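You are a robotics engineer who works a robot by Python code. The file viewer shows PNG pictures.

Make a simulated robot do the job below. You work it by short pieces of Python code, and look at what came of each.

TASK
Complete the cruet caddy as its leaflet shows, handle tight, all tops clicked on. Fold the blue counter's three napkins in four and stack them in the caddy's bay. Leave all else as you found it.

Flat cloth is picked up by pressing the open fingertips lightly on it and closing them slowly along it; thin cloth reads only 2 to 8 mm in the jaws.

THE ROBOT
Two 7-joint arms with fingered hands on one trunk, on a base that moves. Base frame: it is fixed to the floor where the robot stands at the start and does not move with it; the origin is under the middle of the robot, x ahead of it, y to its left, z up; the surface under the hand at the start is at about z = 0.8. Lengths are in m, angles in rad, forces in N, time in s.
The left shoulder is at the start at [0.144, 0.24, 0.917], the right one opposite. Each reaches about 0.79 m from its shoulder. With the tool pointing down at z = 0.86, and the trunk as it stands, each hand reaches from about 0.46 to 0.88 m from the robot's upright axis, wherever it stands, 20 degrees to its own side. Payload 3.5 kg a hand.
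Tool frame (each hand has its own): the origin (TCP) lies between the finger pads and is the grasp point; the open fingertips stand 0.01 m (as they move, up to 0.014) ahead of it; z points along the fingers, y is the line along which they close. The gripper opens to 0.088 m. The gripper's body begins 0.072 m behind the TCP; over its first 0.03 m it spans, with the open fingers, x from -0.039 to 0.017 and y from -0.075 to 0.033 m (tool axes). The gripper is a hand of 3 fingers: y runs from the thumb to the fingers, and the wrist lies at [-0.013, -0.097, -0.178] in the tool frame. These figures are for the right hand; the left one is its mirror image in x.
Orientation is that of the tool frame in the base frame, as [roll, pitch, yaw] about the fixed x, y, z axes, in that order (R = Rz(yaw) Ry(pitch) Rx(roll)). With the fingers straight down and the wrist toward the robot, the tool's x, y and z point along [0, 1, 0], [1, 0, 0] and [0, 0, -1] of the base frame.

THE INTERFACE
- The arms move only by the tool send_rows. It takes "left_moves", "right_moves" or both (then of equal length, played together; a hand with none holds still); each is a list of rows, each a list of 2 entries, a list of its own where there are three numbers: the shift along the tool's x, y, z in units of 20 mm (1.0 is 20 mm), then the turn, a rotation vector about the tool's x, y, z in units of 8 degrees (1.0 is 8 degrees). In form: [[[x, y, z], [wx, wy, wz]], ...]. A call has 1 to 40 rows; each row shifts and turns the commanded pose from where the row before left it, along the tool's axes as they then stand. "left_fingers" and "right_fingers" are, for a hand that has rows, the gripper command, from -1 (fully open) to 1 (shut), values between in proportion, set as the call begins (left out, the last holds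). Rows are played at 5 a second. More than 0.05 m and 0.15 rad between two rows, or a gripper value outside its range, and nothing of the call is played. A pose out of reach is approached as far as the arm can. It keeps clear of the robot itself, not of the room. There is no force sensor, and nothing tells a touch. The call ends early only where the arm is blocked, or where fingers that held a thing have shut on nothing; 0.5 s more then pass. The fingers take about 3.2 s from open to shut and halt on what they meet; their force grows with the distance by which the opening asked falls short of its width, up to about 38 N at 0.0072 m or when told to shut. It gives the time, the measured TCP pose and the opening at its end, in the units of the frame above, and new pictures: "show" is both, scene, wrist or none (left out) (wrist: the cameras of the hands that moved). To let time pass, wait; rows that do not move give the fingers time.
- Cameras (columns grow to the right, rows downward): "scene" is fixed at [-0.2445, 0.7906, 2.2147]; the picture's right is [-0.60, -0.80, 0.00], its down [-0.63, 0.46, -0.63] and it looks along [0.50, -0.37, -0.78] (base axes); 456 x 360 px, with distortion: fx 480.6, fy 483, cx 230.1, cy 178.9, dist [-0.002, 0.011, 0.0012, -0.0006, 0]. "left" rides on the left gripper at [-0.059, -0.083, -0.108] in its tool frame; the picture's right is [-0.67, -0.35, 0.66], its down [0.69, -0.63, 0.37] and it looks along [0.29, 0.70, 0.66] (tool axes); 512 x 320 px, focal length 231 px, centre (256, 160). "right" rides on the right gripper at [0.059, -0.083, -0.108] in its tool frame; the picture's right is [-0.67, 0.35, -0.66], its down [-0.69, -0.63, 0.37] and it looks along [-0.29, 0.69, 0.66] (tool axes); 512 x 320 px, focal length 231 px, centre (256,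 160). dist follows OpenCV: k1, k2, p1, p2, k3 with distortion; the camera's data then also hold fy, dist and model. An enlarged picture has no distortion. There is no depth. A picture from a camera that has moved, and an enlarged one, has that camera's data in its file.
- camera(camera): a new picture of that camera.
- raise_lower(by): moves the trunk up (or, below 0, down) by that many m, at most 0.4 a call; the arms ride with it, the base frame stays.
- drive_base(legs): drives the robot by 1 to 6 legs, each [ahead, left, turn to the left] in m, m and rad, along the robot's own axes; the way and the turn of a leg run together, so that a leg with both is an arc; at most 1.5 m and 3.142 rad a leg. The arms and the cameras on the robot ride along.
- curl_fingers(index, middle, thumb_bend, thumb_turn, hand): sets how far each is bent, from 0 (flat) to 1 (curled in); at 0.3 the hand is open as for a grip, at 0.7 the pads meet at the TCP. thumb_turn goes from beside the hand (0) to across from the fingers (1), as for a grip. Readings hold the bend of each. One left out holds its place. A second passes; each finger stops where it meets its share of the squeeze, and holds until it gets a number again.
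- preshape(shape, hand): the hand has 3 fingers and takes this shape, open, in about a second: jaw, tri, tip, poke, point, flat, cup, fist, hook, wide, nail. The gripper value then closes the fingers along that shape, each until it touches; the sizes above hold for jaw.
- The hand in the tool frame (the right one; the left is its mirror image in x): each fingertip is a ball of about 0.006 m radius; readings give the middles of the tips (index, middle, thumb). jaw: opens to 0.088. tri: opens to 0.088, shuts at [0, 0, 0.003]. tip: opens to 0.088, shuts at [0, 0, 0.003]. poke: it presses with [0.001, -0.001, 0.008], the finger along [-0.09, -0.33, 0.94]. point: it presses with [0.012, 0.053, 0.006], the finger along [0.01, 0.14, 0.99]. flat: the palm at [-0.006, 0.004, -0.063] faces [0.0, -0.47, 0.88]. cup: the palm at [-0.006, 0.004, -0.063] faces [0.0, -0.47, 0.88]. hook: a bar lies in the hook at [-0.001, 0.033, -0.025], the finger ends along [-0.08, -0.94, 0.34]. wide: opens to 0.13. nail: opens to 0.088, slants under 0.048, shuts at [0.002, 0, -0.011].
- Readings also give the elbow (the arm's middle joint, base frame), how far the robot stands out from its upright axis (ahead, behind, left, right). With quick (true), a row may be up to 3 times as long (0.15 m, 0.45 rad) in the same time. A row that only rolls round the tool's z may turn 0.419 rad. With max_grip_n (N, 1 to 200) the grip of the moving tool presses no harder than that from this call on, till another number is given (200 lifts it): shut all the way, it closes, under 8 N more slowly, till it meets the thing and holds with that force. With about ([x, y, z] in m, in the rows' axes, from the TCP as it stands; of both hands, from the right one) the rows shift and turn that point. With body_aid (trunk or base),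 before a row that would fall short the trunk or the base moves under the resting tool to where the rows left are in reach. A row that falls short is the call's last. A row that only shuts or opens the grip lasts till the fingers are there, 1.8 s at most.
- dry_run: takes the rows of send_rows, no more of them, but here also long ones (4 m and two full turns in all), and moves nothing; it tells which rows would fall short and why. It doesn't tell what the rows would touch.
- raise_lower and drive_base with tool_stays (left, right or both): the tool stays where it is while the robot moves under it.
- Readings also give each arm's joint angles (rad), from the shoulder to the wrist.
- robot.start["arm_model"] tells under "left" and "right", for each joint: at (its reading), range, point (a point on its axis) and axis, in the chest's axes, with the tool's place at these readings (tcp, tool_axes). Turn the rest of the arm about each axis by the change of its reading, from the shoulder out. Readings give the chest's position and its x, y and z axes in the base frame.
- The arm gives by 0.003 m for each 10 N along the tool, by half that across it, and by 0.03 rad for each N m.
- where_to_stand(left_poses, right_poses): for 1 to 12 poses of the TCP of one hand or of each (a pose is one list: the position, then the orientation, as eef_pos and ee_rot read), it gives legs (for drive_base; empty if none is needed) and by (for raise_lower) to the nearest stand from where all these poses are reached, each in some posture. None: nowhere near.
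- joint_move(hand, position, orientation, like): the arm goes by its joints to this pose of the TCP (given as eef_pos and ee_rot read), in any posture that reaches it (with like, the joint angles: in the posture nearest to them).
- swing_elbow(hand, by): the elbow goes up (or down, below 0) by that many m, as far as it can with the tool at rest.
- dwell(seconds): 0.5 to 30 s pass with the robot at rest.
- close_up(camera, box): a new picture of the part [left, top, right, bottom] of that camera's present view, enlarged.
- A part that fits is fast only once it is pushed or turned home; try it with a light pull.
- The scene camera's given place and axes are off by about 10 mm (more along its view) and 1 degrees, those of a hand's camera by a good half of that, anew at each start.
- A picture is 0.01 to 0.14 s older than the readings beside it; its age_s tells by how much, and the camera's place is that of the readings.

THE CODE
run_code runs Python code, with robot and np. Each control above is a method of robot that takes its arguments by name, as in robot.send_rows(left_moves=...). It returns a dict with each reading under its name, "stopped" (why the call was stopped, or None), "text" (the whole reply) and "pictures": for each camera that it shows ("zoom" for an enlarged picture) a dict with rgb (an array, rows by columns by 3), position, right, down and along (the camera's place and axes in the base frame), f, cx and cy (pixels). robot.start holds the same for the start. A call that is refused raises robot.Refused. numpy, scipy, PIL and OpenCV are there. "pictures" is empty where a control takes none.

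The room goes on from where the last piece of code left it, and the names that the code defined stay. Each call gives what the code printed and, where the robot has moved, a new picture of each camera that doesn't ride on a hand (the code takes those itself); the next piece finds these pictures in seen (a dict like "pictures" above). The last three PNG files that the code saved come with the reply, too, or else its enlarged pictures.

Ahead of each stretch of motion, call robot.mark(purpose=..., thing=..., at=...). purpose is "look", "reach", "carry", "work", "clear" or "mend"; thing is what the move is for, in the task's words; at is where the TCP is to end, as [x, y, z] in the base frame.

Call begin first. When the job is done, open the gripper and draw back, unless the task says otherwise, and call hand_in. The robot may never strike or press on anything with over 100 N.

Request:
begin()

```text
The code runs in /workdir/runs/start0.
clock: 0.0
left_eef_pos: [0.4129, 0.3543, 1.0823]
left_ee_rot: [3.142, 0.002, 1.573]
left_grip_width: 0.0878
left_shape: jaw
left_bend: [0.3, 0.3, 0.3, 0.97]
left_fingertips: [[-0.0047, 0.0488, 0.0026], [0.0088, 0.0495, 0.0026], [0.0, -0.0501, 0.0005]]
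left_joint angles: [0.368, 1.946, 1.183, 1.829, 2.852, -2.484, 1.649]
left_elbow: [0.196, 0.51, 1.043]
right_eef_pos: [0.4434, 0.0089, 1.0513]
right_ee_rot: [-3.14, 0.0, 1.569]
right_grip_width: 0.0876
right_shape: jaw
right_bend: [0.3, 0.3, 0.3, 0.97]
right_fingertips: [[0.0048, 0.049, 0.0018], [-0.0089, 0.05, 0.0031], [0.0003, -0.05, 0.001]]
right_joint angles: [2.658, 0.813, -1.089, 1.826, -2.375, 2.438, -2.466]
right_elbow: [0.385, -0.276, 1.145]
trunk travel left (down, up): [-0.04, 0.415]
robot x, y, heading: [-0.0042, -0.0012, 0.005]
stands out: [0.51, 0.25, 0.58, 0.33]
chest position: [0.1052, 0.0013, 0.9346]
chest axes: [[0.8991, -0.0006, -0.4378], [0.0, 1.0, -0.0014], [0.4378, 0.0012, 0.8991]]
at 0 s; pictures: scene
```

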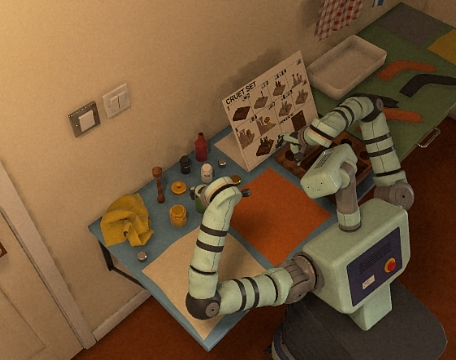

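```python
from PIL import Image
import json
def save(p,name,scale=1):
    im=Image.fromarray(p['rgb'])
    if scale!=1: im=im.resize((int(im.width*scale),int(im.height*scale)),Image.LANCZOS)
    im.save(name)
print(robot.start.keys())
print(robot.start['arm_model'])
r=robot.close_up(camera='scene',box=[215,45,325,175])
print(r['text'])
z=r['pictures']['zoom']; print({k:(v if k!='rgb' else v.shape) for k,v in z.items()})
save(z,'a.png')
r=robot.camera(camera='left'); save(r['pictures']['left'],'b.png',2)
r=robot.camera(camera='right'); save(r['pictures']['right'],'c.png',2)
print(r['text'])
```

```text
dict_keys(['stopped', 'text', 'clock', 'left_eef_pos', 'left_ee_rot', 'left_grip_width', 'left_shape', 'left_bend', 'left_fingertips', 'left_joint angles', 'left_elbow', 'right_eef_pos', 'right_ee_rot', 'right_grip_width', 'right_shape', 'right_bend', 'right_fingertips', 'right_joint angles', 'right_elbow', 'trunk travel left (down, up)', 'robot x, y, heading', 'stands out', 'chest position', 'chest axes', 'pictures', 'arm_model'])
{'left': {'at': [0.36809, 1.94674, 1.18264, 1.82963, 2.85117, -2.4836, 1.64864], 'range': [[-1.15192, 2.96706], [-0.40143, 2.56563], [-2.56563, 2.56563], [0.03491, 2.51327], [-2.86234, 2.86234], [-2.86234, 2.86234], [-3.00197, 3.00197]], 'point': [[0.0354, 0.1718, 0.0], [0.0425, 0.2388, 0.0014], [0.0399, 0.3229, 0.0342], [0.0341, 0.5087, 0.1377], [0.0356, 0.4781, 0.2286], [0.0403, 0.3636, 0.3856], [0.0894, 0.3637, 0.3609]], 'axis': [[0.0019, -0.955, -0.2967], [0.9315, -0.1062, 0.3478], [0.0295, -0.9312, -0.3632], [0.9994, 0.0336, -0.0052], [-0.024, 0.5892, -0.8077], [-0.8352, 0.0666, -0.5459], [-0.8931, -0.002, 0.4499]], 'slides': [False, False, False, False, False, False, False], 'tcp': [0.2059, 0.3513, 0.269], 'tool_axes': [[-0.0016, 1.0, 0.0012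], [0.8968, 0.0009, 0.4425], [0.4424, 0.0018, -0.8968]]}, 'right': {'at': [2.65814, 0.81332, -1.08874, 1.82614, -2.37522, 2.4391, -2.46563], 'range': [[-1.15192, 2.96706], [-0.40143, 2.56563], [-2.56563, 2.56563], [0.03491, 2.51327], [-2.86234, 2.86234], [-2.86234, 2.86234], [-3.00197, 3.00197]], 'point': [[0.0356, -0.1743, -0.0004], [0.0447, -0.2306, 0.0355], [0.081, -0.2525, 0.1153], [0.1595, -0.2771, 0.3115], [0.1412, -0.1907, 0.3489], [0.082, -0.0068, 0.3706], [0.1311, -0.0068, 0.3458]], 'axis': [[-0.0008, -0.9557, 0.2943], [0.8874, -0.1363, -0.4403], [0.4011, -0.2421, 0.8835], [-0.8915, -0.3247, 0.3158], [-0.3048, 0.9458, 0.1117], [0.2026, 0.6776, -0.707], [0.8923, 0.0004, -0.4514]], 'slides': [False, False, False, False, False, False, False], 'tcp': [0.2474, 0.0061, 0.2538], 'tool_axes': [[0.0013, 1.0, 0.0033], [0.8975, -0.0026, 0.4409], [0.4409, 0.0024, -0.8975]]}}
2.78 times; it has an f, cx and cy of its own
{'position': array([-0.2445,  0.7906,  2.2147]), 'right': array([-0.5962, -0.8028,  0.    ]), 'down': array([-0.6252,  0.4642, -0.6274]), 'along': array([ 0.5037, -0.3741, -0.7787]), 'f': 1334.4, 'cx': 117.0, 'cy': 370.4, 'age_s': 0.046, 'rgb': (360, 456, 3)}
taken
at 0 s; pictures: a.png, b.png, c.png
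```

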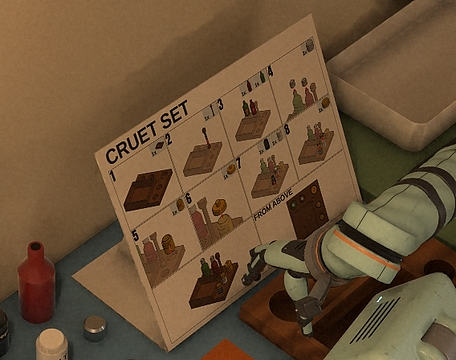

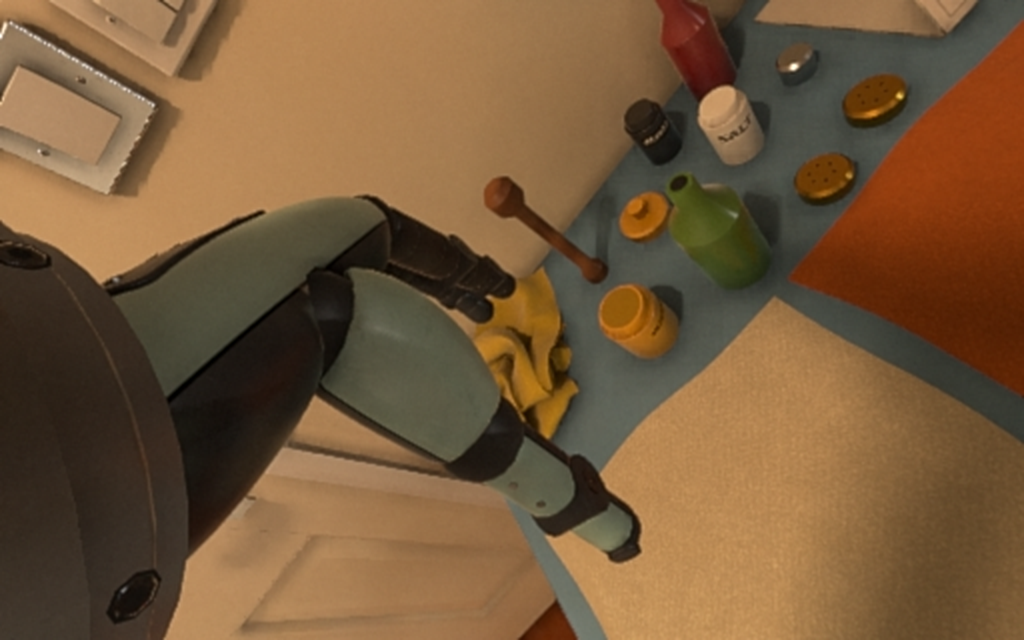

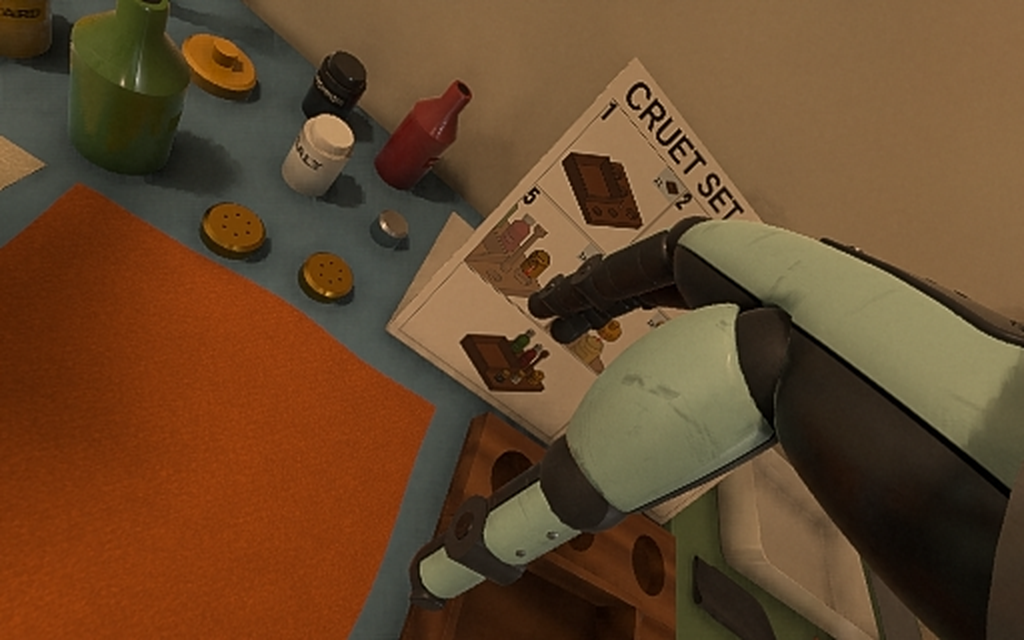

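```python
def zoom(cam,box,name=None,scale=2):
    r=robot.close_up(camera=cam,box=[int(b) for b in box])
    z=r['pictures']['zoom']
    if name: save(z,name,scale)
    return z
z=zoom('scene',[220,70,290,125],'a.png',2.2)
z=zoom('scene',[260,48,320,110],'b.png',2.2)
z=zoom('scene',[235,105,310,170],'c.png',2.2)
```

```text
at 0 s; pictures: a.png, b.png, c.png
```

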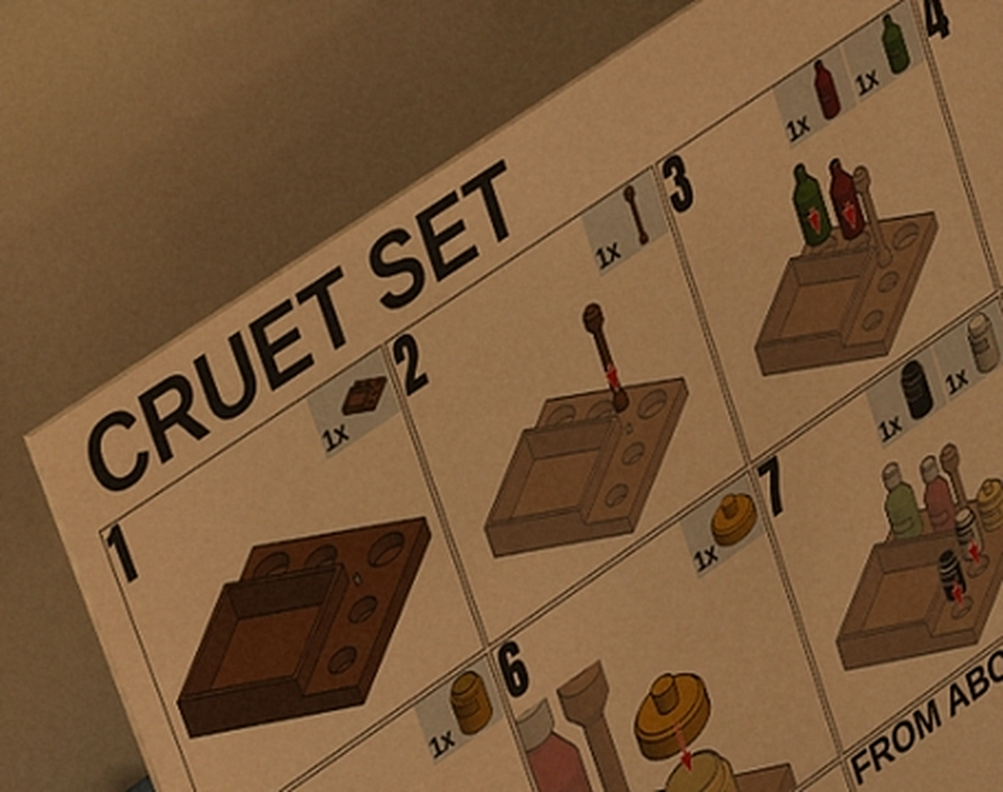

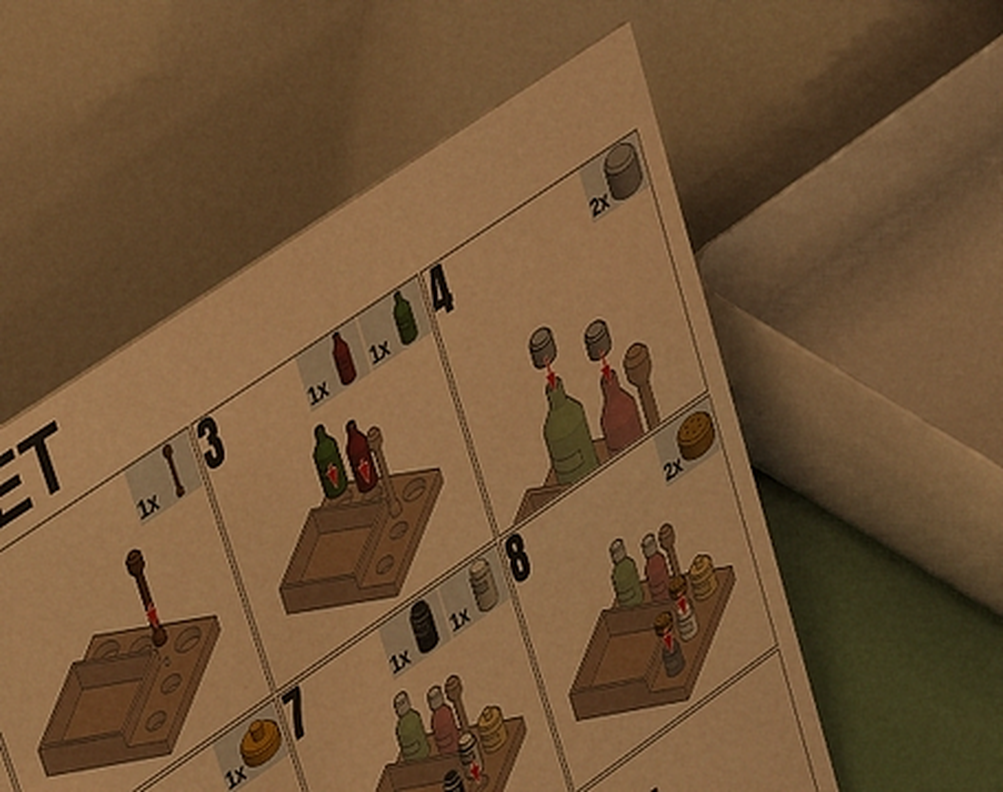

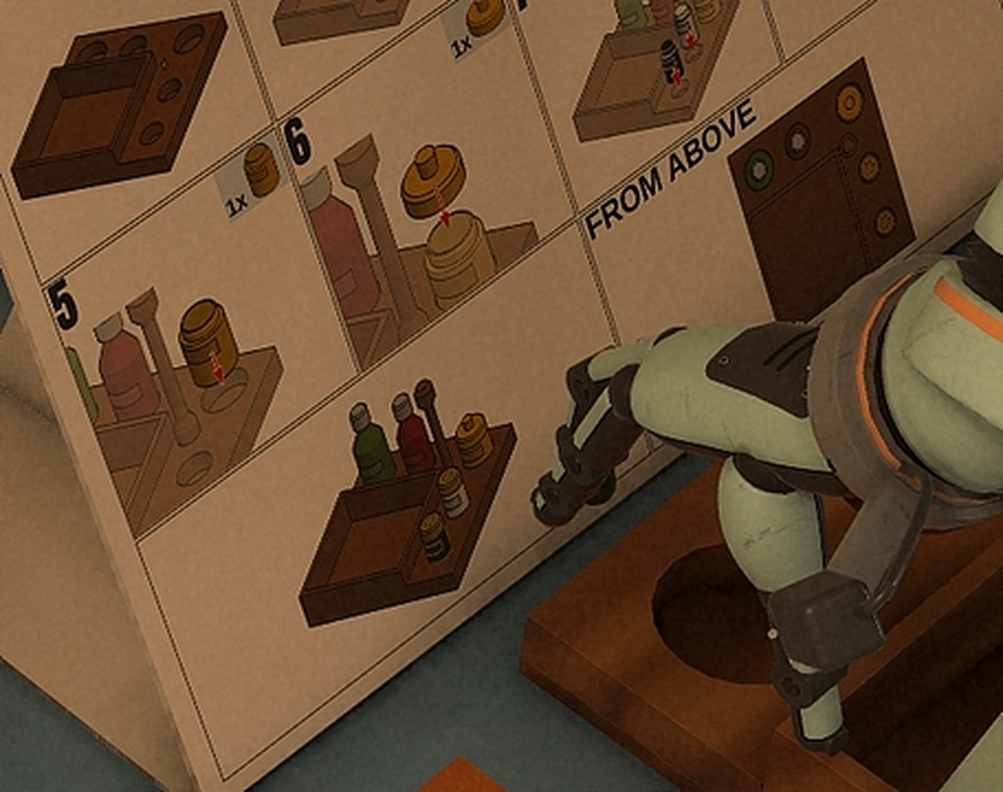

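```python
z=zoom('scene',[80,120,270,270],'a.png',2.2)
z=zoom('scene',[130,160,360,350],'b.png',2.2)
z=zoom('scene',[270,0,456,200],'c.png',2.2)
```

```text
at 0 s; pictures: a.png, b.png, c.png
```

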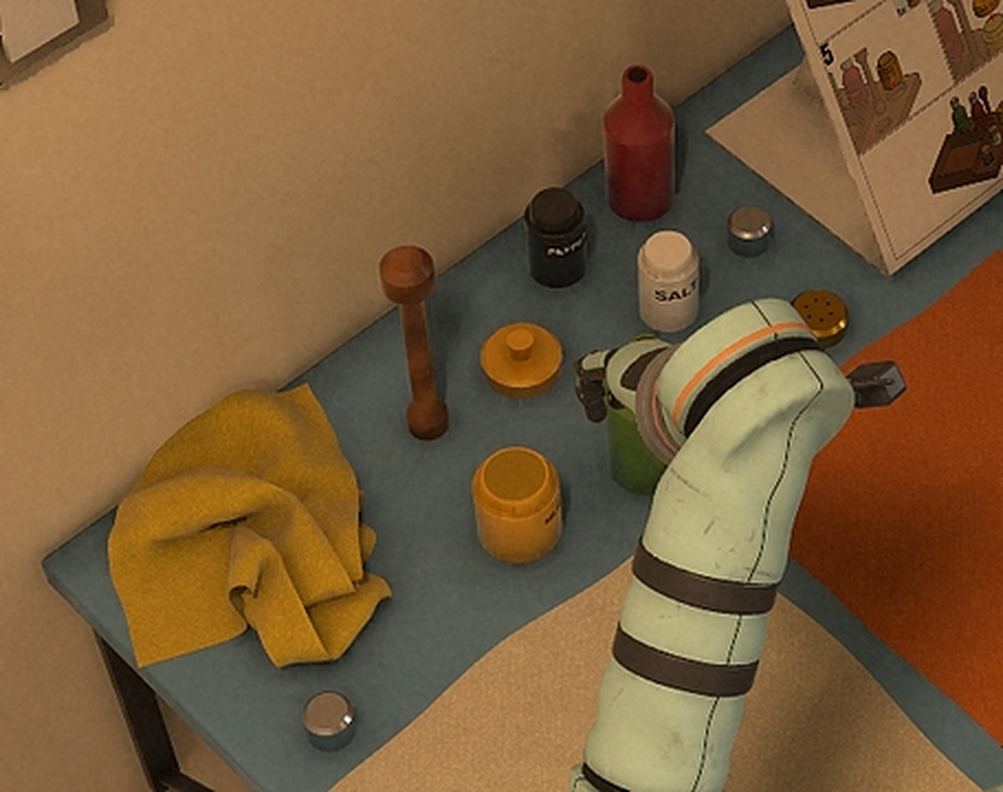

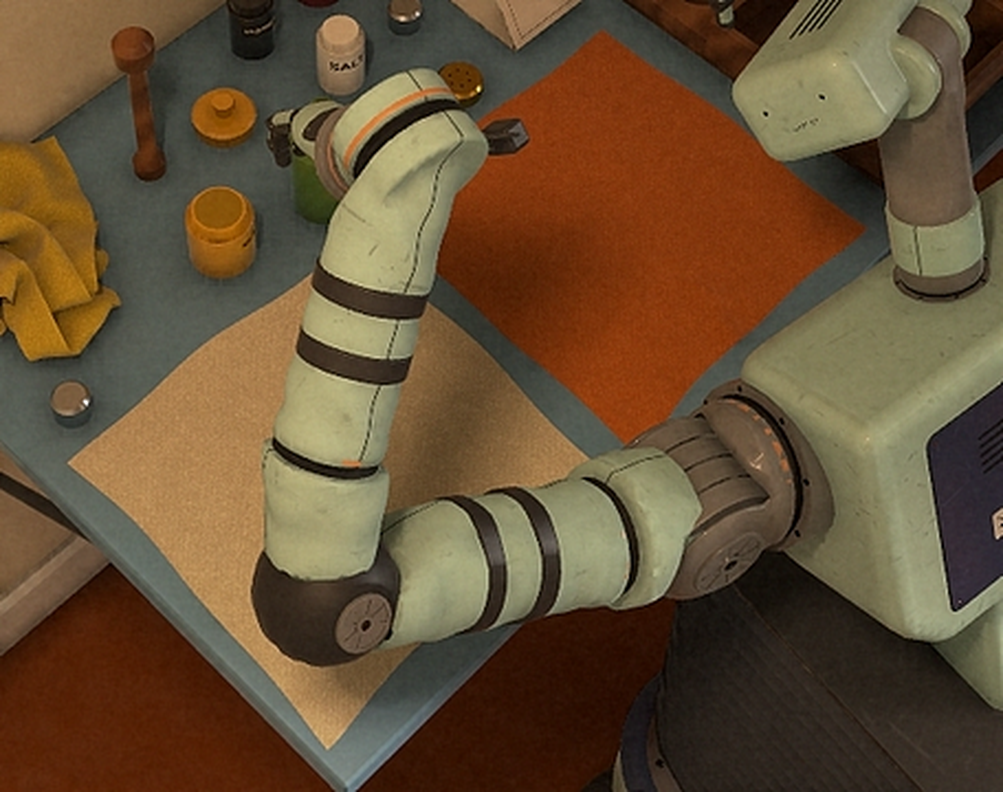

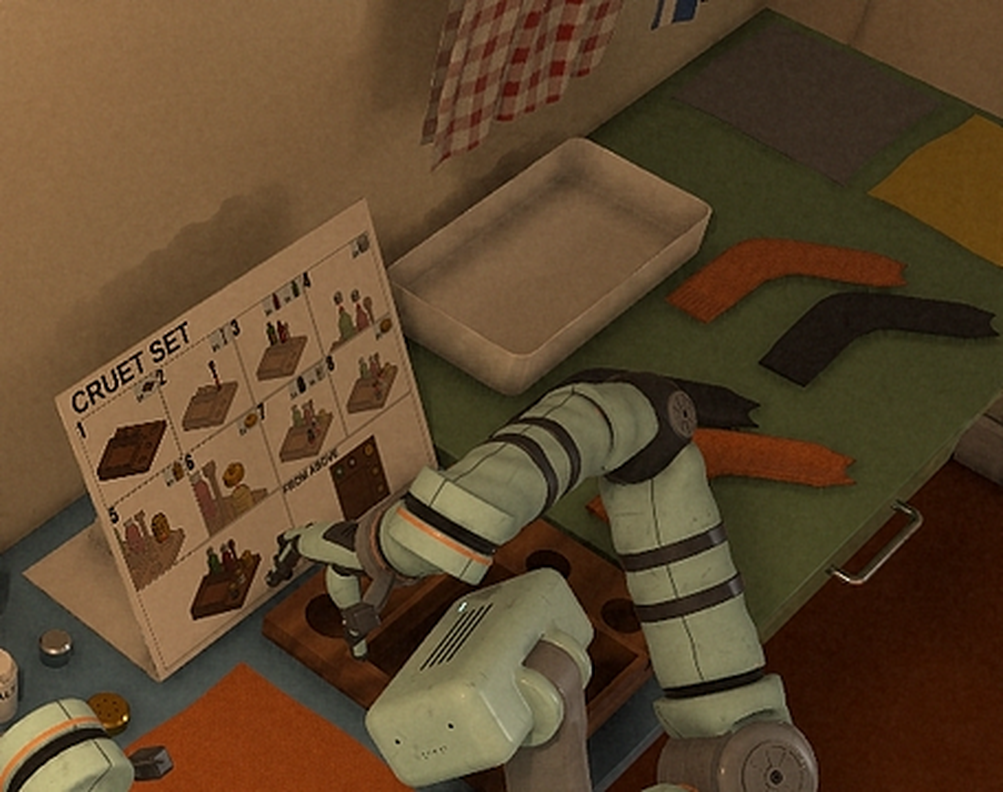

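```python
import cv2
from scipy.spatial.transform import Rotation as Rot
from PIL import ImageDraw
def ray(p,u,v):
    fy=p.get('fy',p['f'])
    d=np.array(p['along'])+np.array(p['right'])*(u-p['cx'])/p['f']+np.array(p['down'])*(v-p['cy'])/fy
    return np.array(p['position']),d/np.linalg.norm(d)
def onz(p,u,v,z):
    o,d=ray(p,u,v); return o+d*(z-o[2])/d[2]
def proj(p,X):
    X=np.asarray(X,float)-np.array(p['position'])
    a=X@np.array(p['along']); fy=p.get('fy',p['f'])
    return np.stack([p['cx']+p['f']*(X@np.array(p['right']))/a,p['cy']+fy*(X@np.array(p['down']))/a],-1)
def tri(rays):
    A=np.zeros((3,3));b=np.zeros(3)
    for o,d in rays:
        M=np.eye(3)-np.outer(d,d);A+=M;b+=M@o
    X=np.linalg.solve(A,b)
    return X,[round(float(np.linalg.norm(np.cross(X-o,d))),4) for o,d in rays]
def topdown(ps,x0,x1,y0,y1,z,res=0.001,name=None,grid=0.05,gain=1.0):
    # up = +x, left = +y
    xs=np.arange(x1,x0,-res); ys=np.arange(y1,y0,-res)
    X,Y=np.meshgrid(xs,ys,indexing='ij')
    P=np.stack([X,Y,np.full_like(X,z)],-1)
    out=np.zeros(X.shape+(3,),np.uint8)
    for p in ps:
        uv=proj(p,P).astype(np.float32)
        h,w=p['rgb'].shape[:2]
        ok=(uv[...,0]>=0)&(uv[...,0]<w-1)&(uv[...,1]>=0)&(uv[...,1]<h-1)&(((P-np.array(p['position']))@np.array(p['along']))>0)
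        im=cv2.remap(p['rgb'],uv[...,0],uv[...,1],cv2.INTER_CUBIC)
        out[ok]=im[ok]
    out=np.clip(out.astype(float)*gain,0,255).astype(np.uint8)
    I=Image.fromarray(out); D=ImageDraw.Draw(I,'RGBA')
    if grid:
        for gx in np.arange(np.ceil(x0/grid)*grid,x1,grid):
            r=(x1-gx)/res; D.line([(0,r),(I.width,r)],fill=(255,255,255,60)); D.text((0,r),'%.2f'%gx,fill=(255,255,255,255))
        for gy in np.arange(np.ceil(y0/grid)*grid,y1,grid):
            c=(y1-gy)/res; D.line([(c,0),(c,I.height)],fill=(255,255,255,60)); D.text((c,0),'%.2f'%gy,fill=(255,255,255,255))
    if name: I.save(name)
    return I
def scene_tiles(boxes=None):
    if boxes is None:
        boxes=[[x,y,x+114,y+90] for y in (100,180,260) for x in (80,180,280)]
    return [zoom('scene',b) for b in boxes]
T0=scene_tiles()
topdown(T0,0.1,0.85,-0.4,0.9,0.8,0.001,'a.png',gain=1.4)
L0=robot.camera(camera='left')['pictures']['left'];R0=robot.camera(camera='right')['pictures']['right']
topdown([L0],0.1,0.85,-0.4,0.9,0.8,0.001,'b.png',gain=1.2)
topdown([R0],0.1,0.85,-0.4,0.9,0.8,0.001,'c.png',gain=1.2)
print({k:v for k,v in L0.items() if k!='rgb'})
```

```text
{'position': array([0.3294, 0.296 , 1.1902]), 'right': array([-0.3473, -0.6711, -0.6551]), 'down': array([-0.6307,  0.6841, -0.3664]), 'along': array([ 0.694 ,  0.286 , -0.6607]), 'f': 231.1, 'cx': 256.0, 'cy': 160.0, 'age_s': 0.034}
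at 0 s; pictures: a.png, b.png, c.png
```

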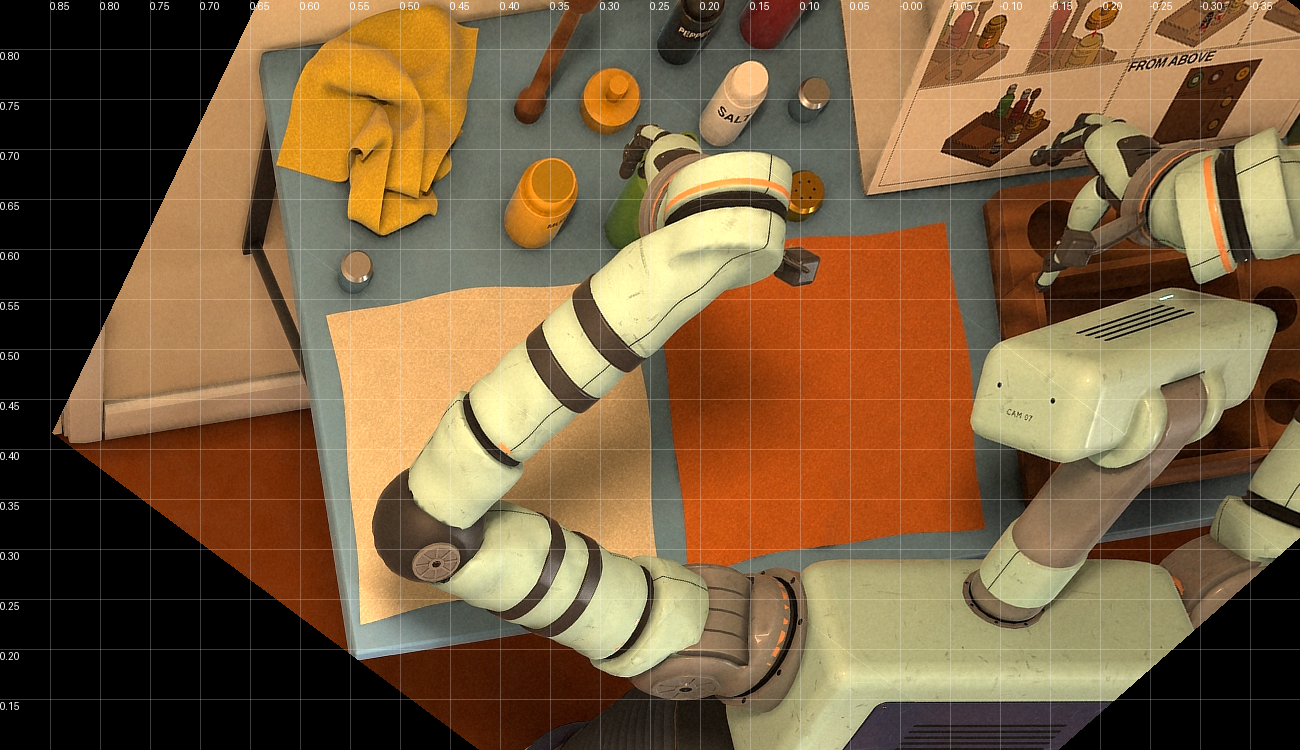

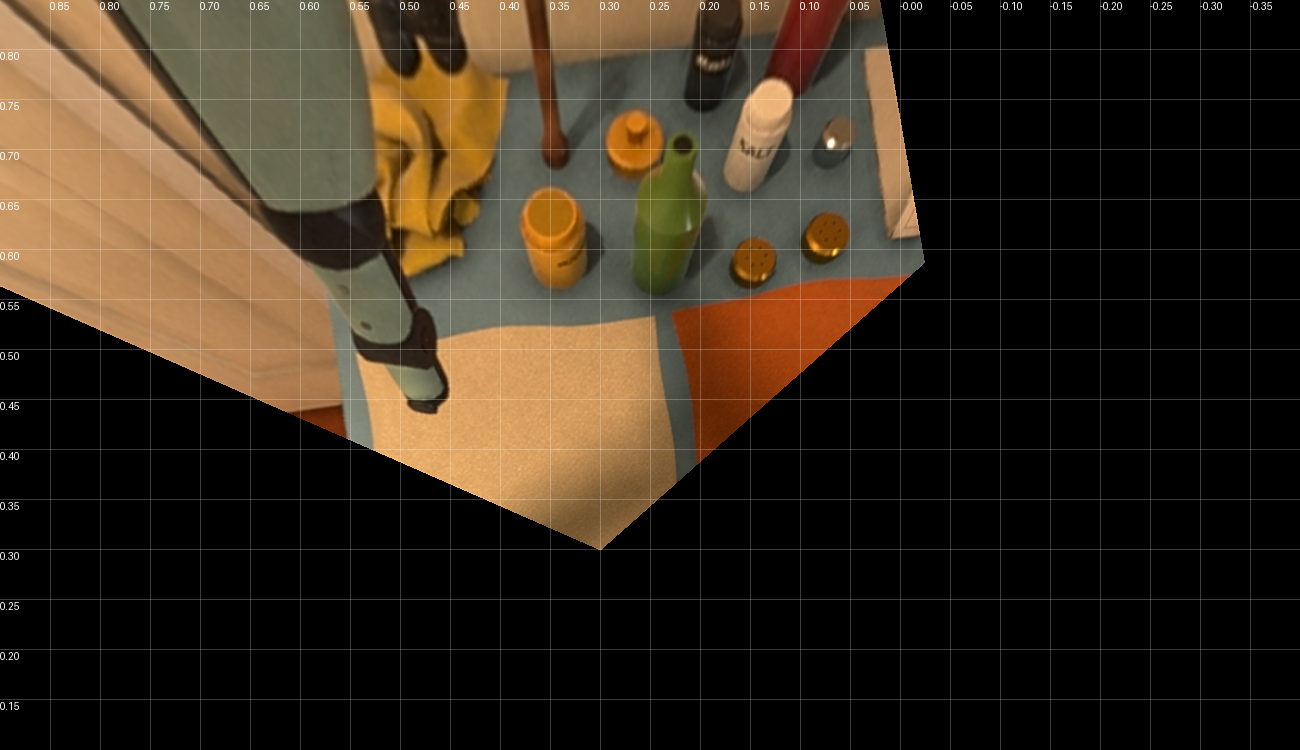

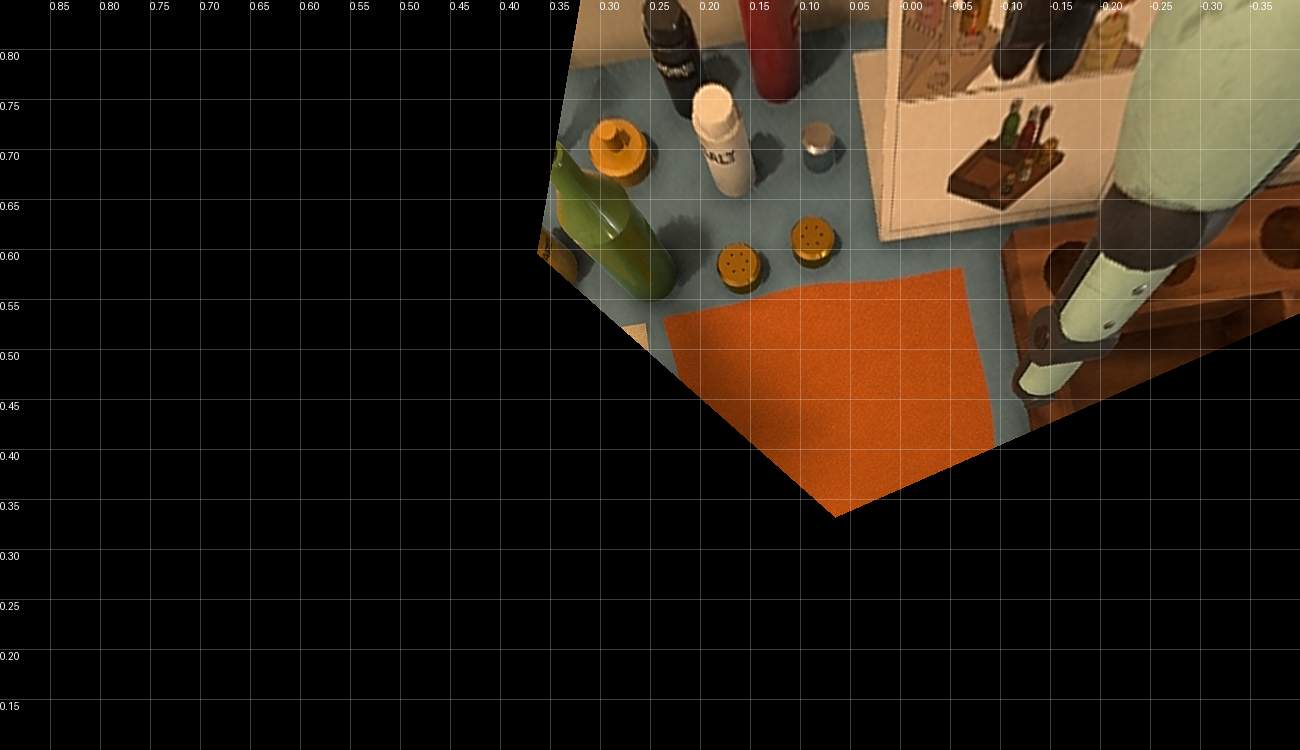

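```python
Z={}
Z['r1']=zoom('right',[80,0,240,100],'a.png',2)
Z['r2']=zoom('right',[80,80,240,180],'b.png',2)
Z['r3']=zoom('right',[180,170,380,320],'c.png',2)
print({k:v for k,v in Z['r3'].items() if k!='rgb'},Z['r3']['rgb'].shape)
```

```text
{'position': array([0.3608, 0.0683, 1.1601]), 'right': array([ 0.3485, -0.6704,  0.6551]), 'down': array([-0.6312, -0.6845, -0.3647]), 'along': array([ 0.693 , -0.2864, -0.6616]), 'f': 493.1, 'cx': 204.8, 'cy': -21.3, 'age_s': 0.016} (320, 512, 3)
at 0 s; pictures: a.png, b.png, c.png
```

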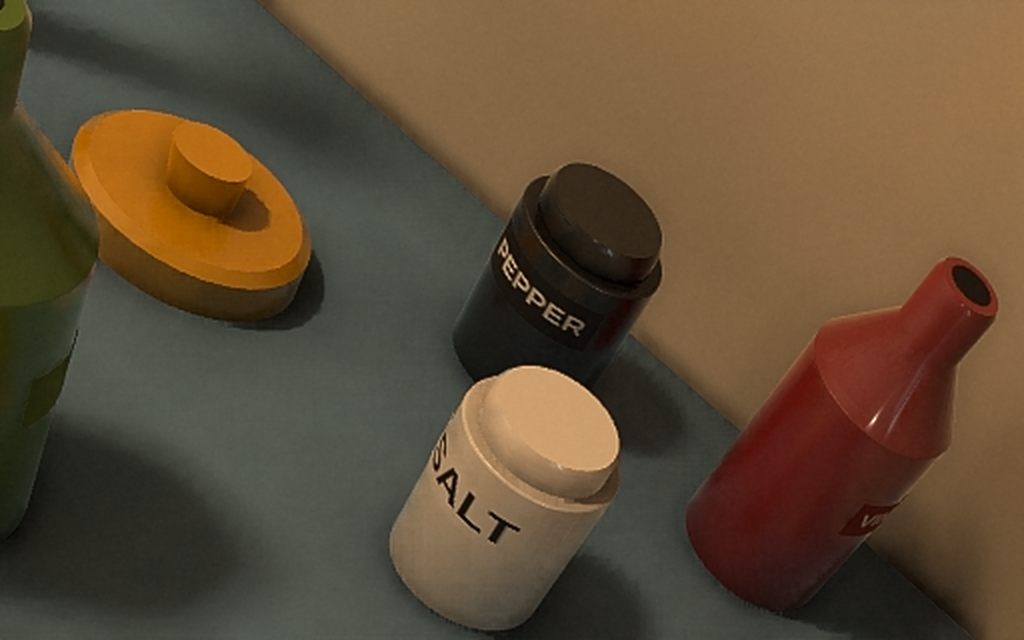

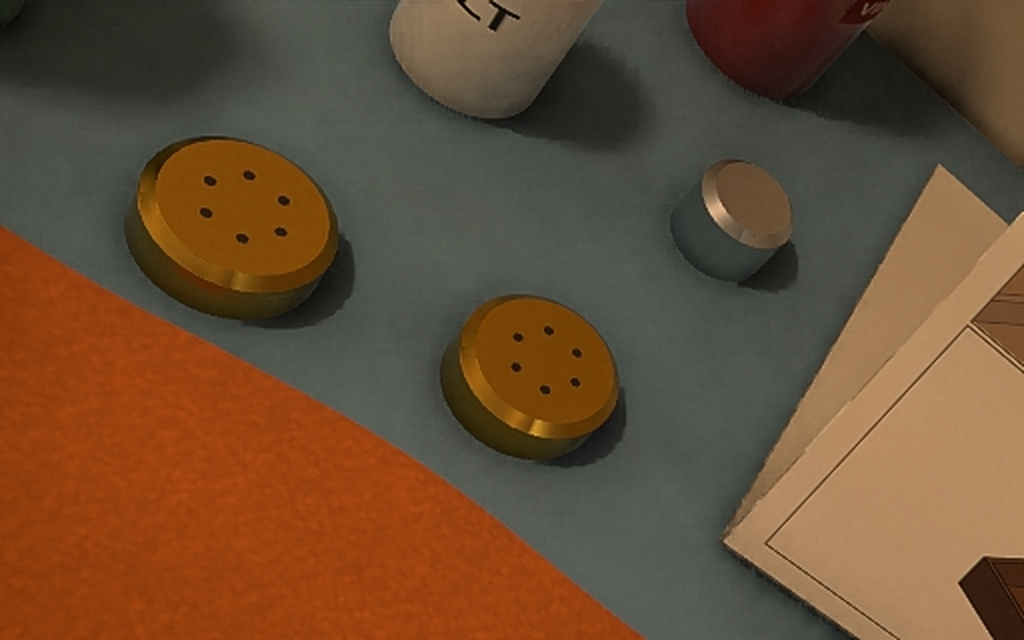

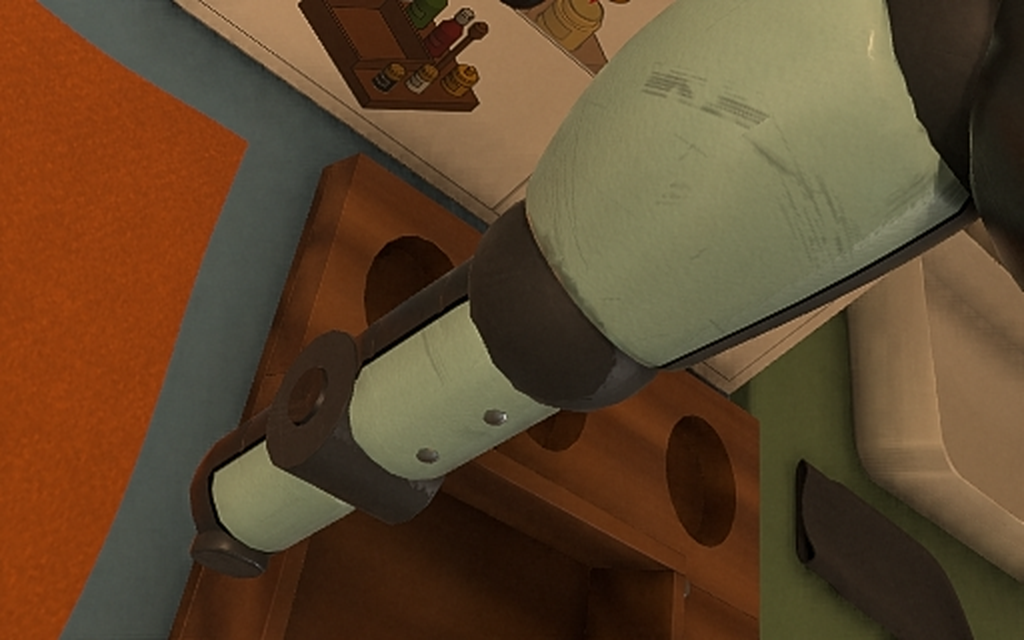

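```python
Z['l1']=zoom('left',[225,75,385,185],'a.png',2)
Z['l2']=zoom('left',[300,0,480,112],'b.png',2)
Z['l3']=zoom('left',[200,120,420,300],'c.png',2)
```

```text
at 0 s; pictures: a.png, b.png, c.png
```

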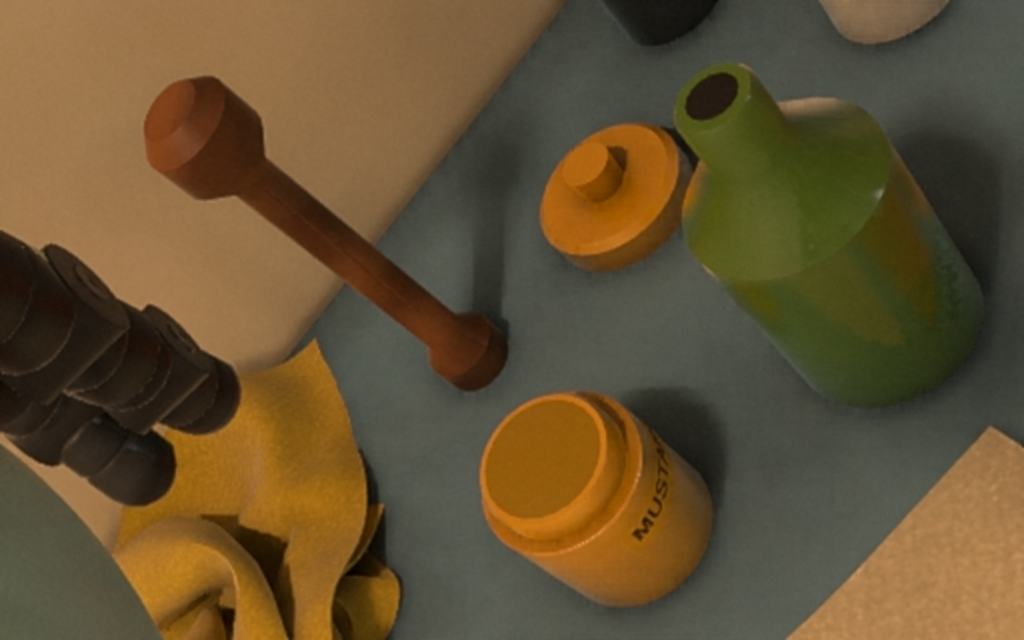

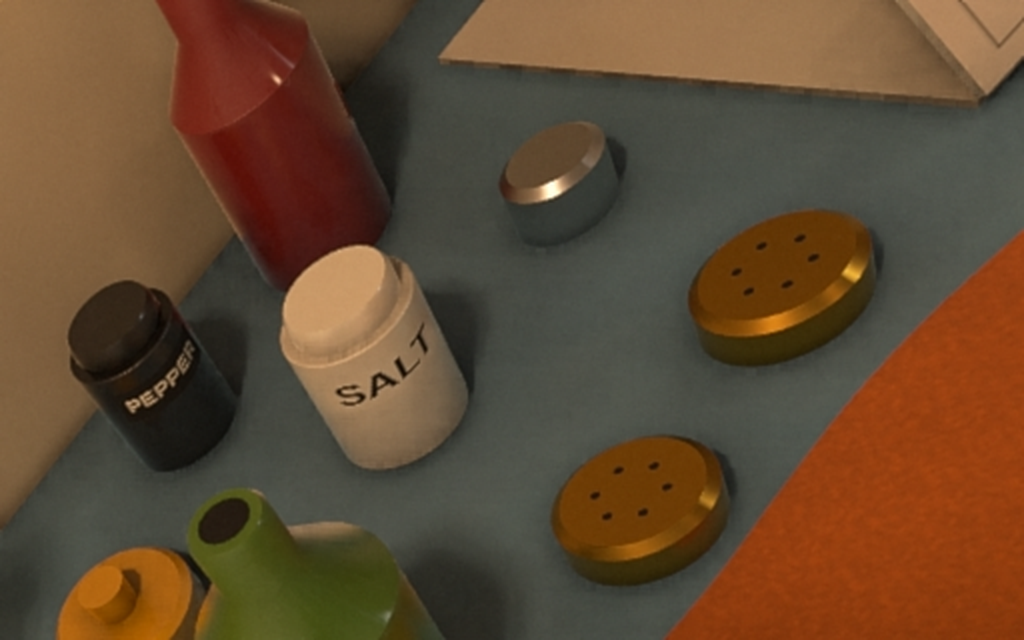

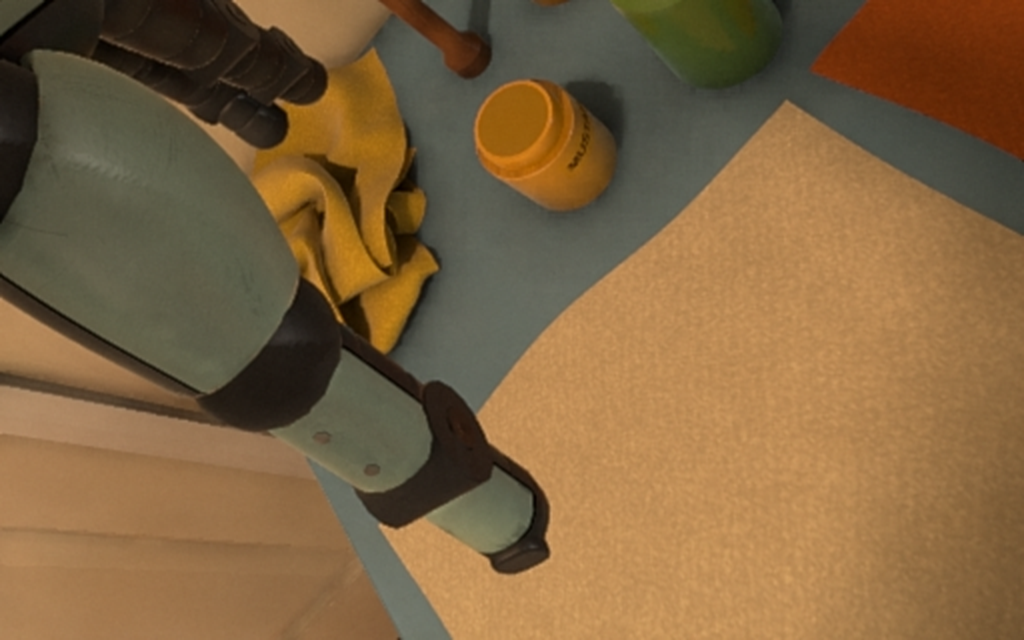

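```python
def zavg(cam,box,n=4):
    zs=[zoom(cam,box) for i in range(n)]
    z=dict(zs[0]); z['rgb']=np.mean([q['rgb'] for q in zs],0).astype(np.uint8); return z
def gam(z,g=0.65):
    z=dict(z); z['rgb']=(255*(z['rgb']/255.)**g).astype(np.uint8); return z
z=zavg('scene',[246,80,276,108]); save(gam(z),'a.png',2.2); print(z['f'])
z=zavg('scene',[272,88,312,120]); save(gam(z),'b.png',2.2)
z=zavg('right',[270,40,380,125]); save(gam(z),'c.png',2.2)
```

```text
6187.1
at 0 s; pictures: a.png, b.png, c.png
```

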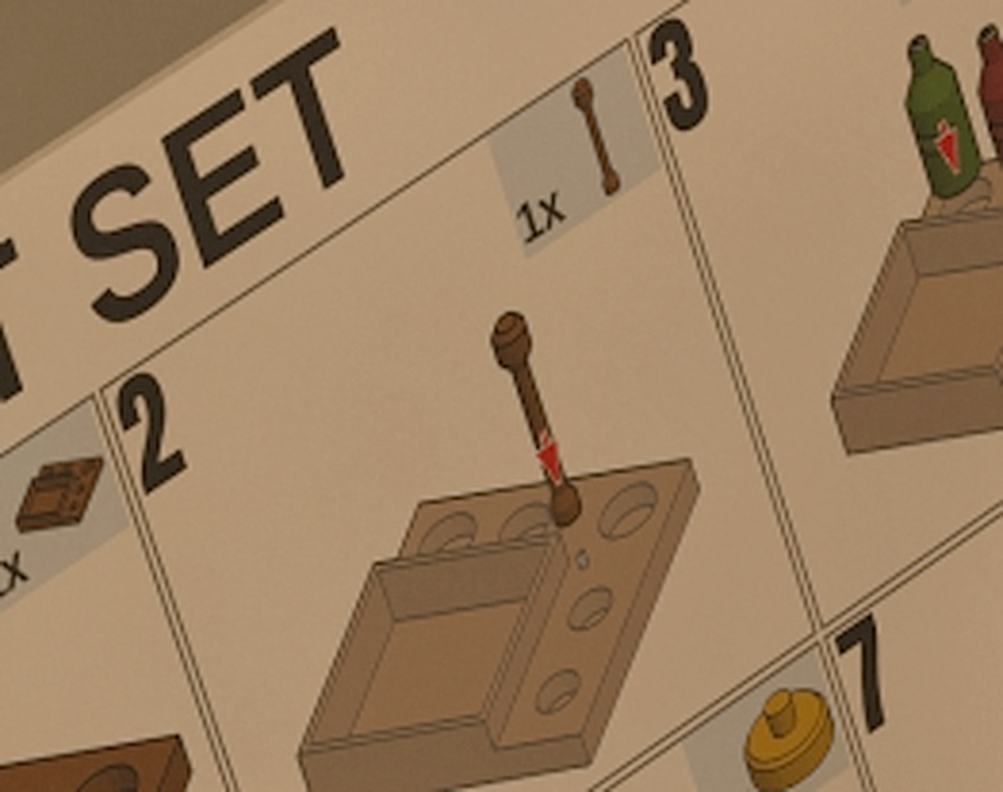

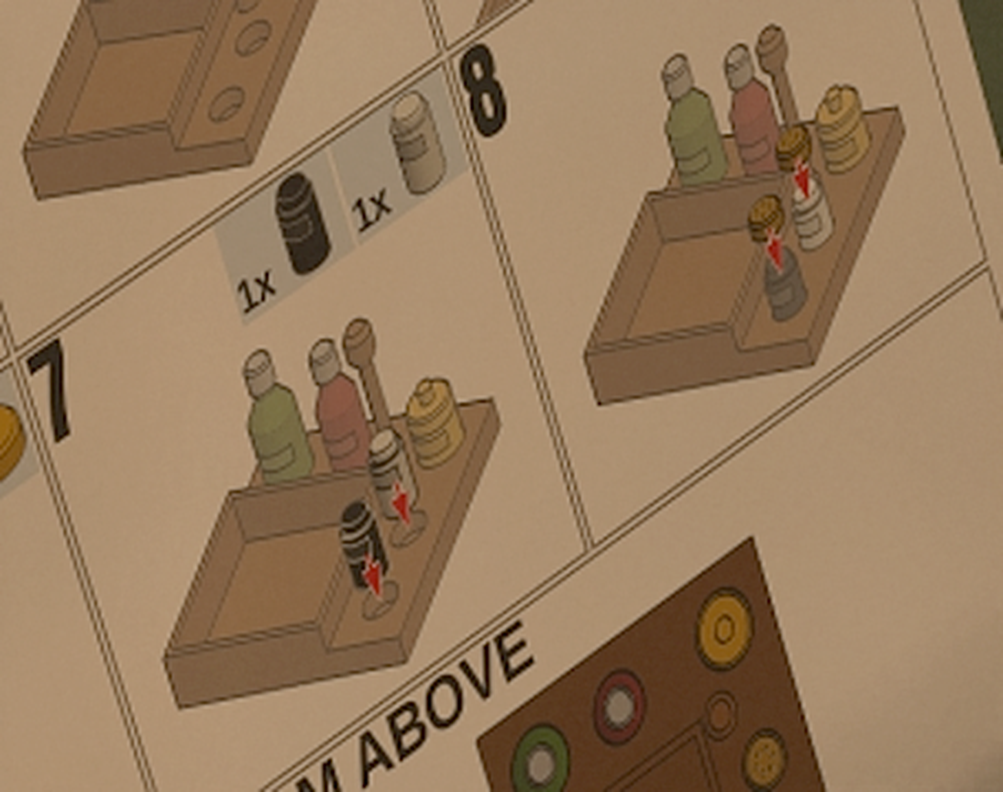

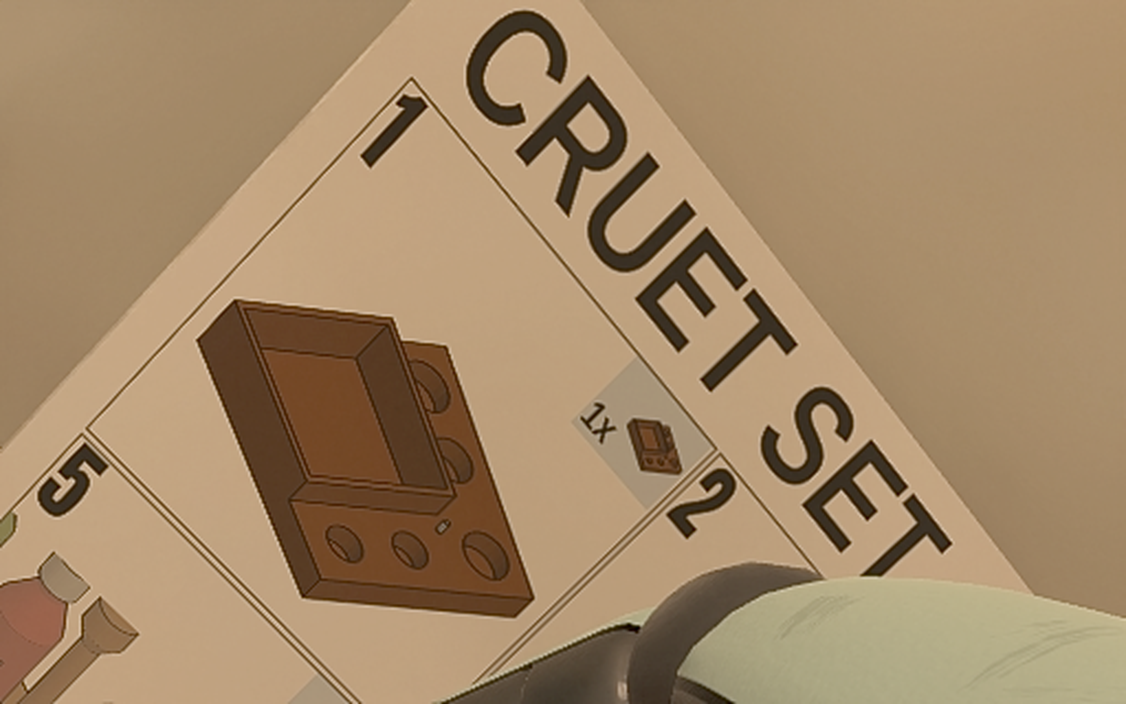

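```python
Z['s1']=zavg('scene',[165,125,241,185]); save(gam(Z['s1']),'a.png',2)
Z['s2']=zavg('scene',[120,160,215,235]); save(gam(Z['s2']),'b.png',2)
Z['s3']=zavg('scene',[250,130,345,205]); save(gam(Z['s3']),'c.png',2)
```

```text
at 0 s; pictures: a.png, b.png, c.png
```

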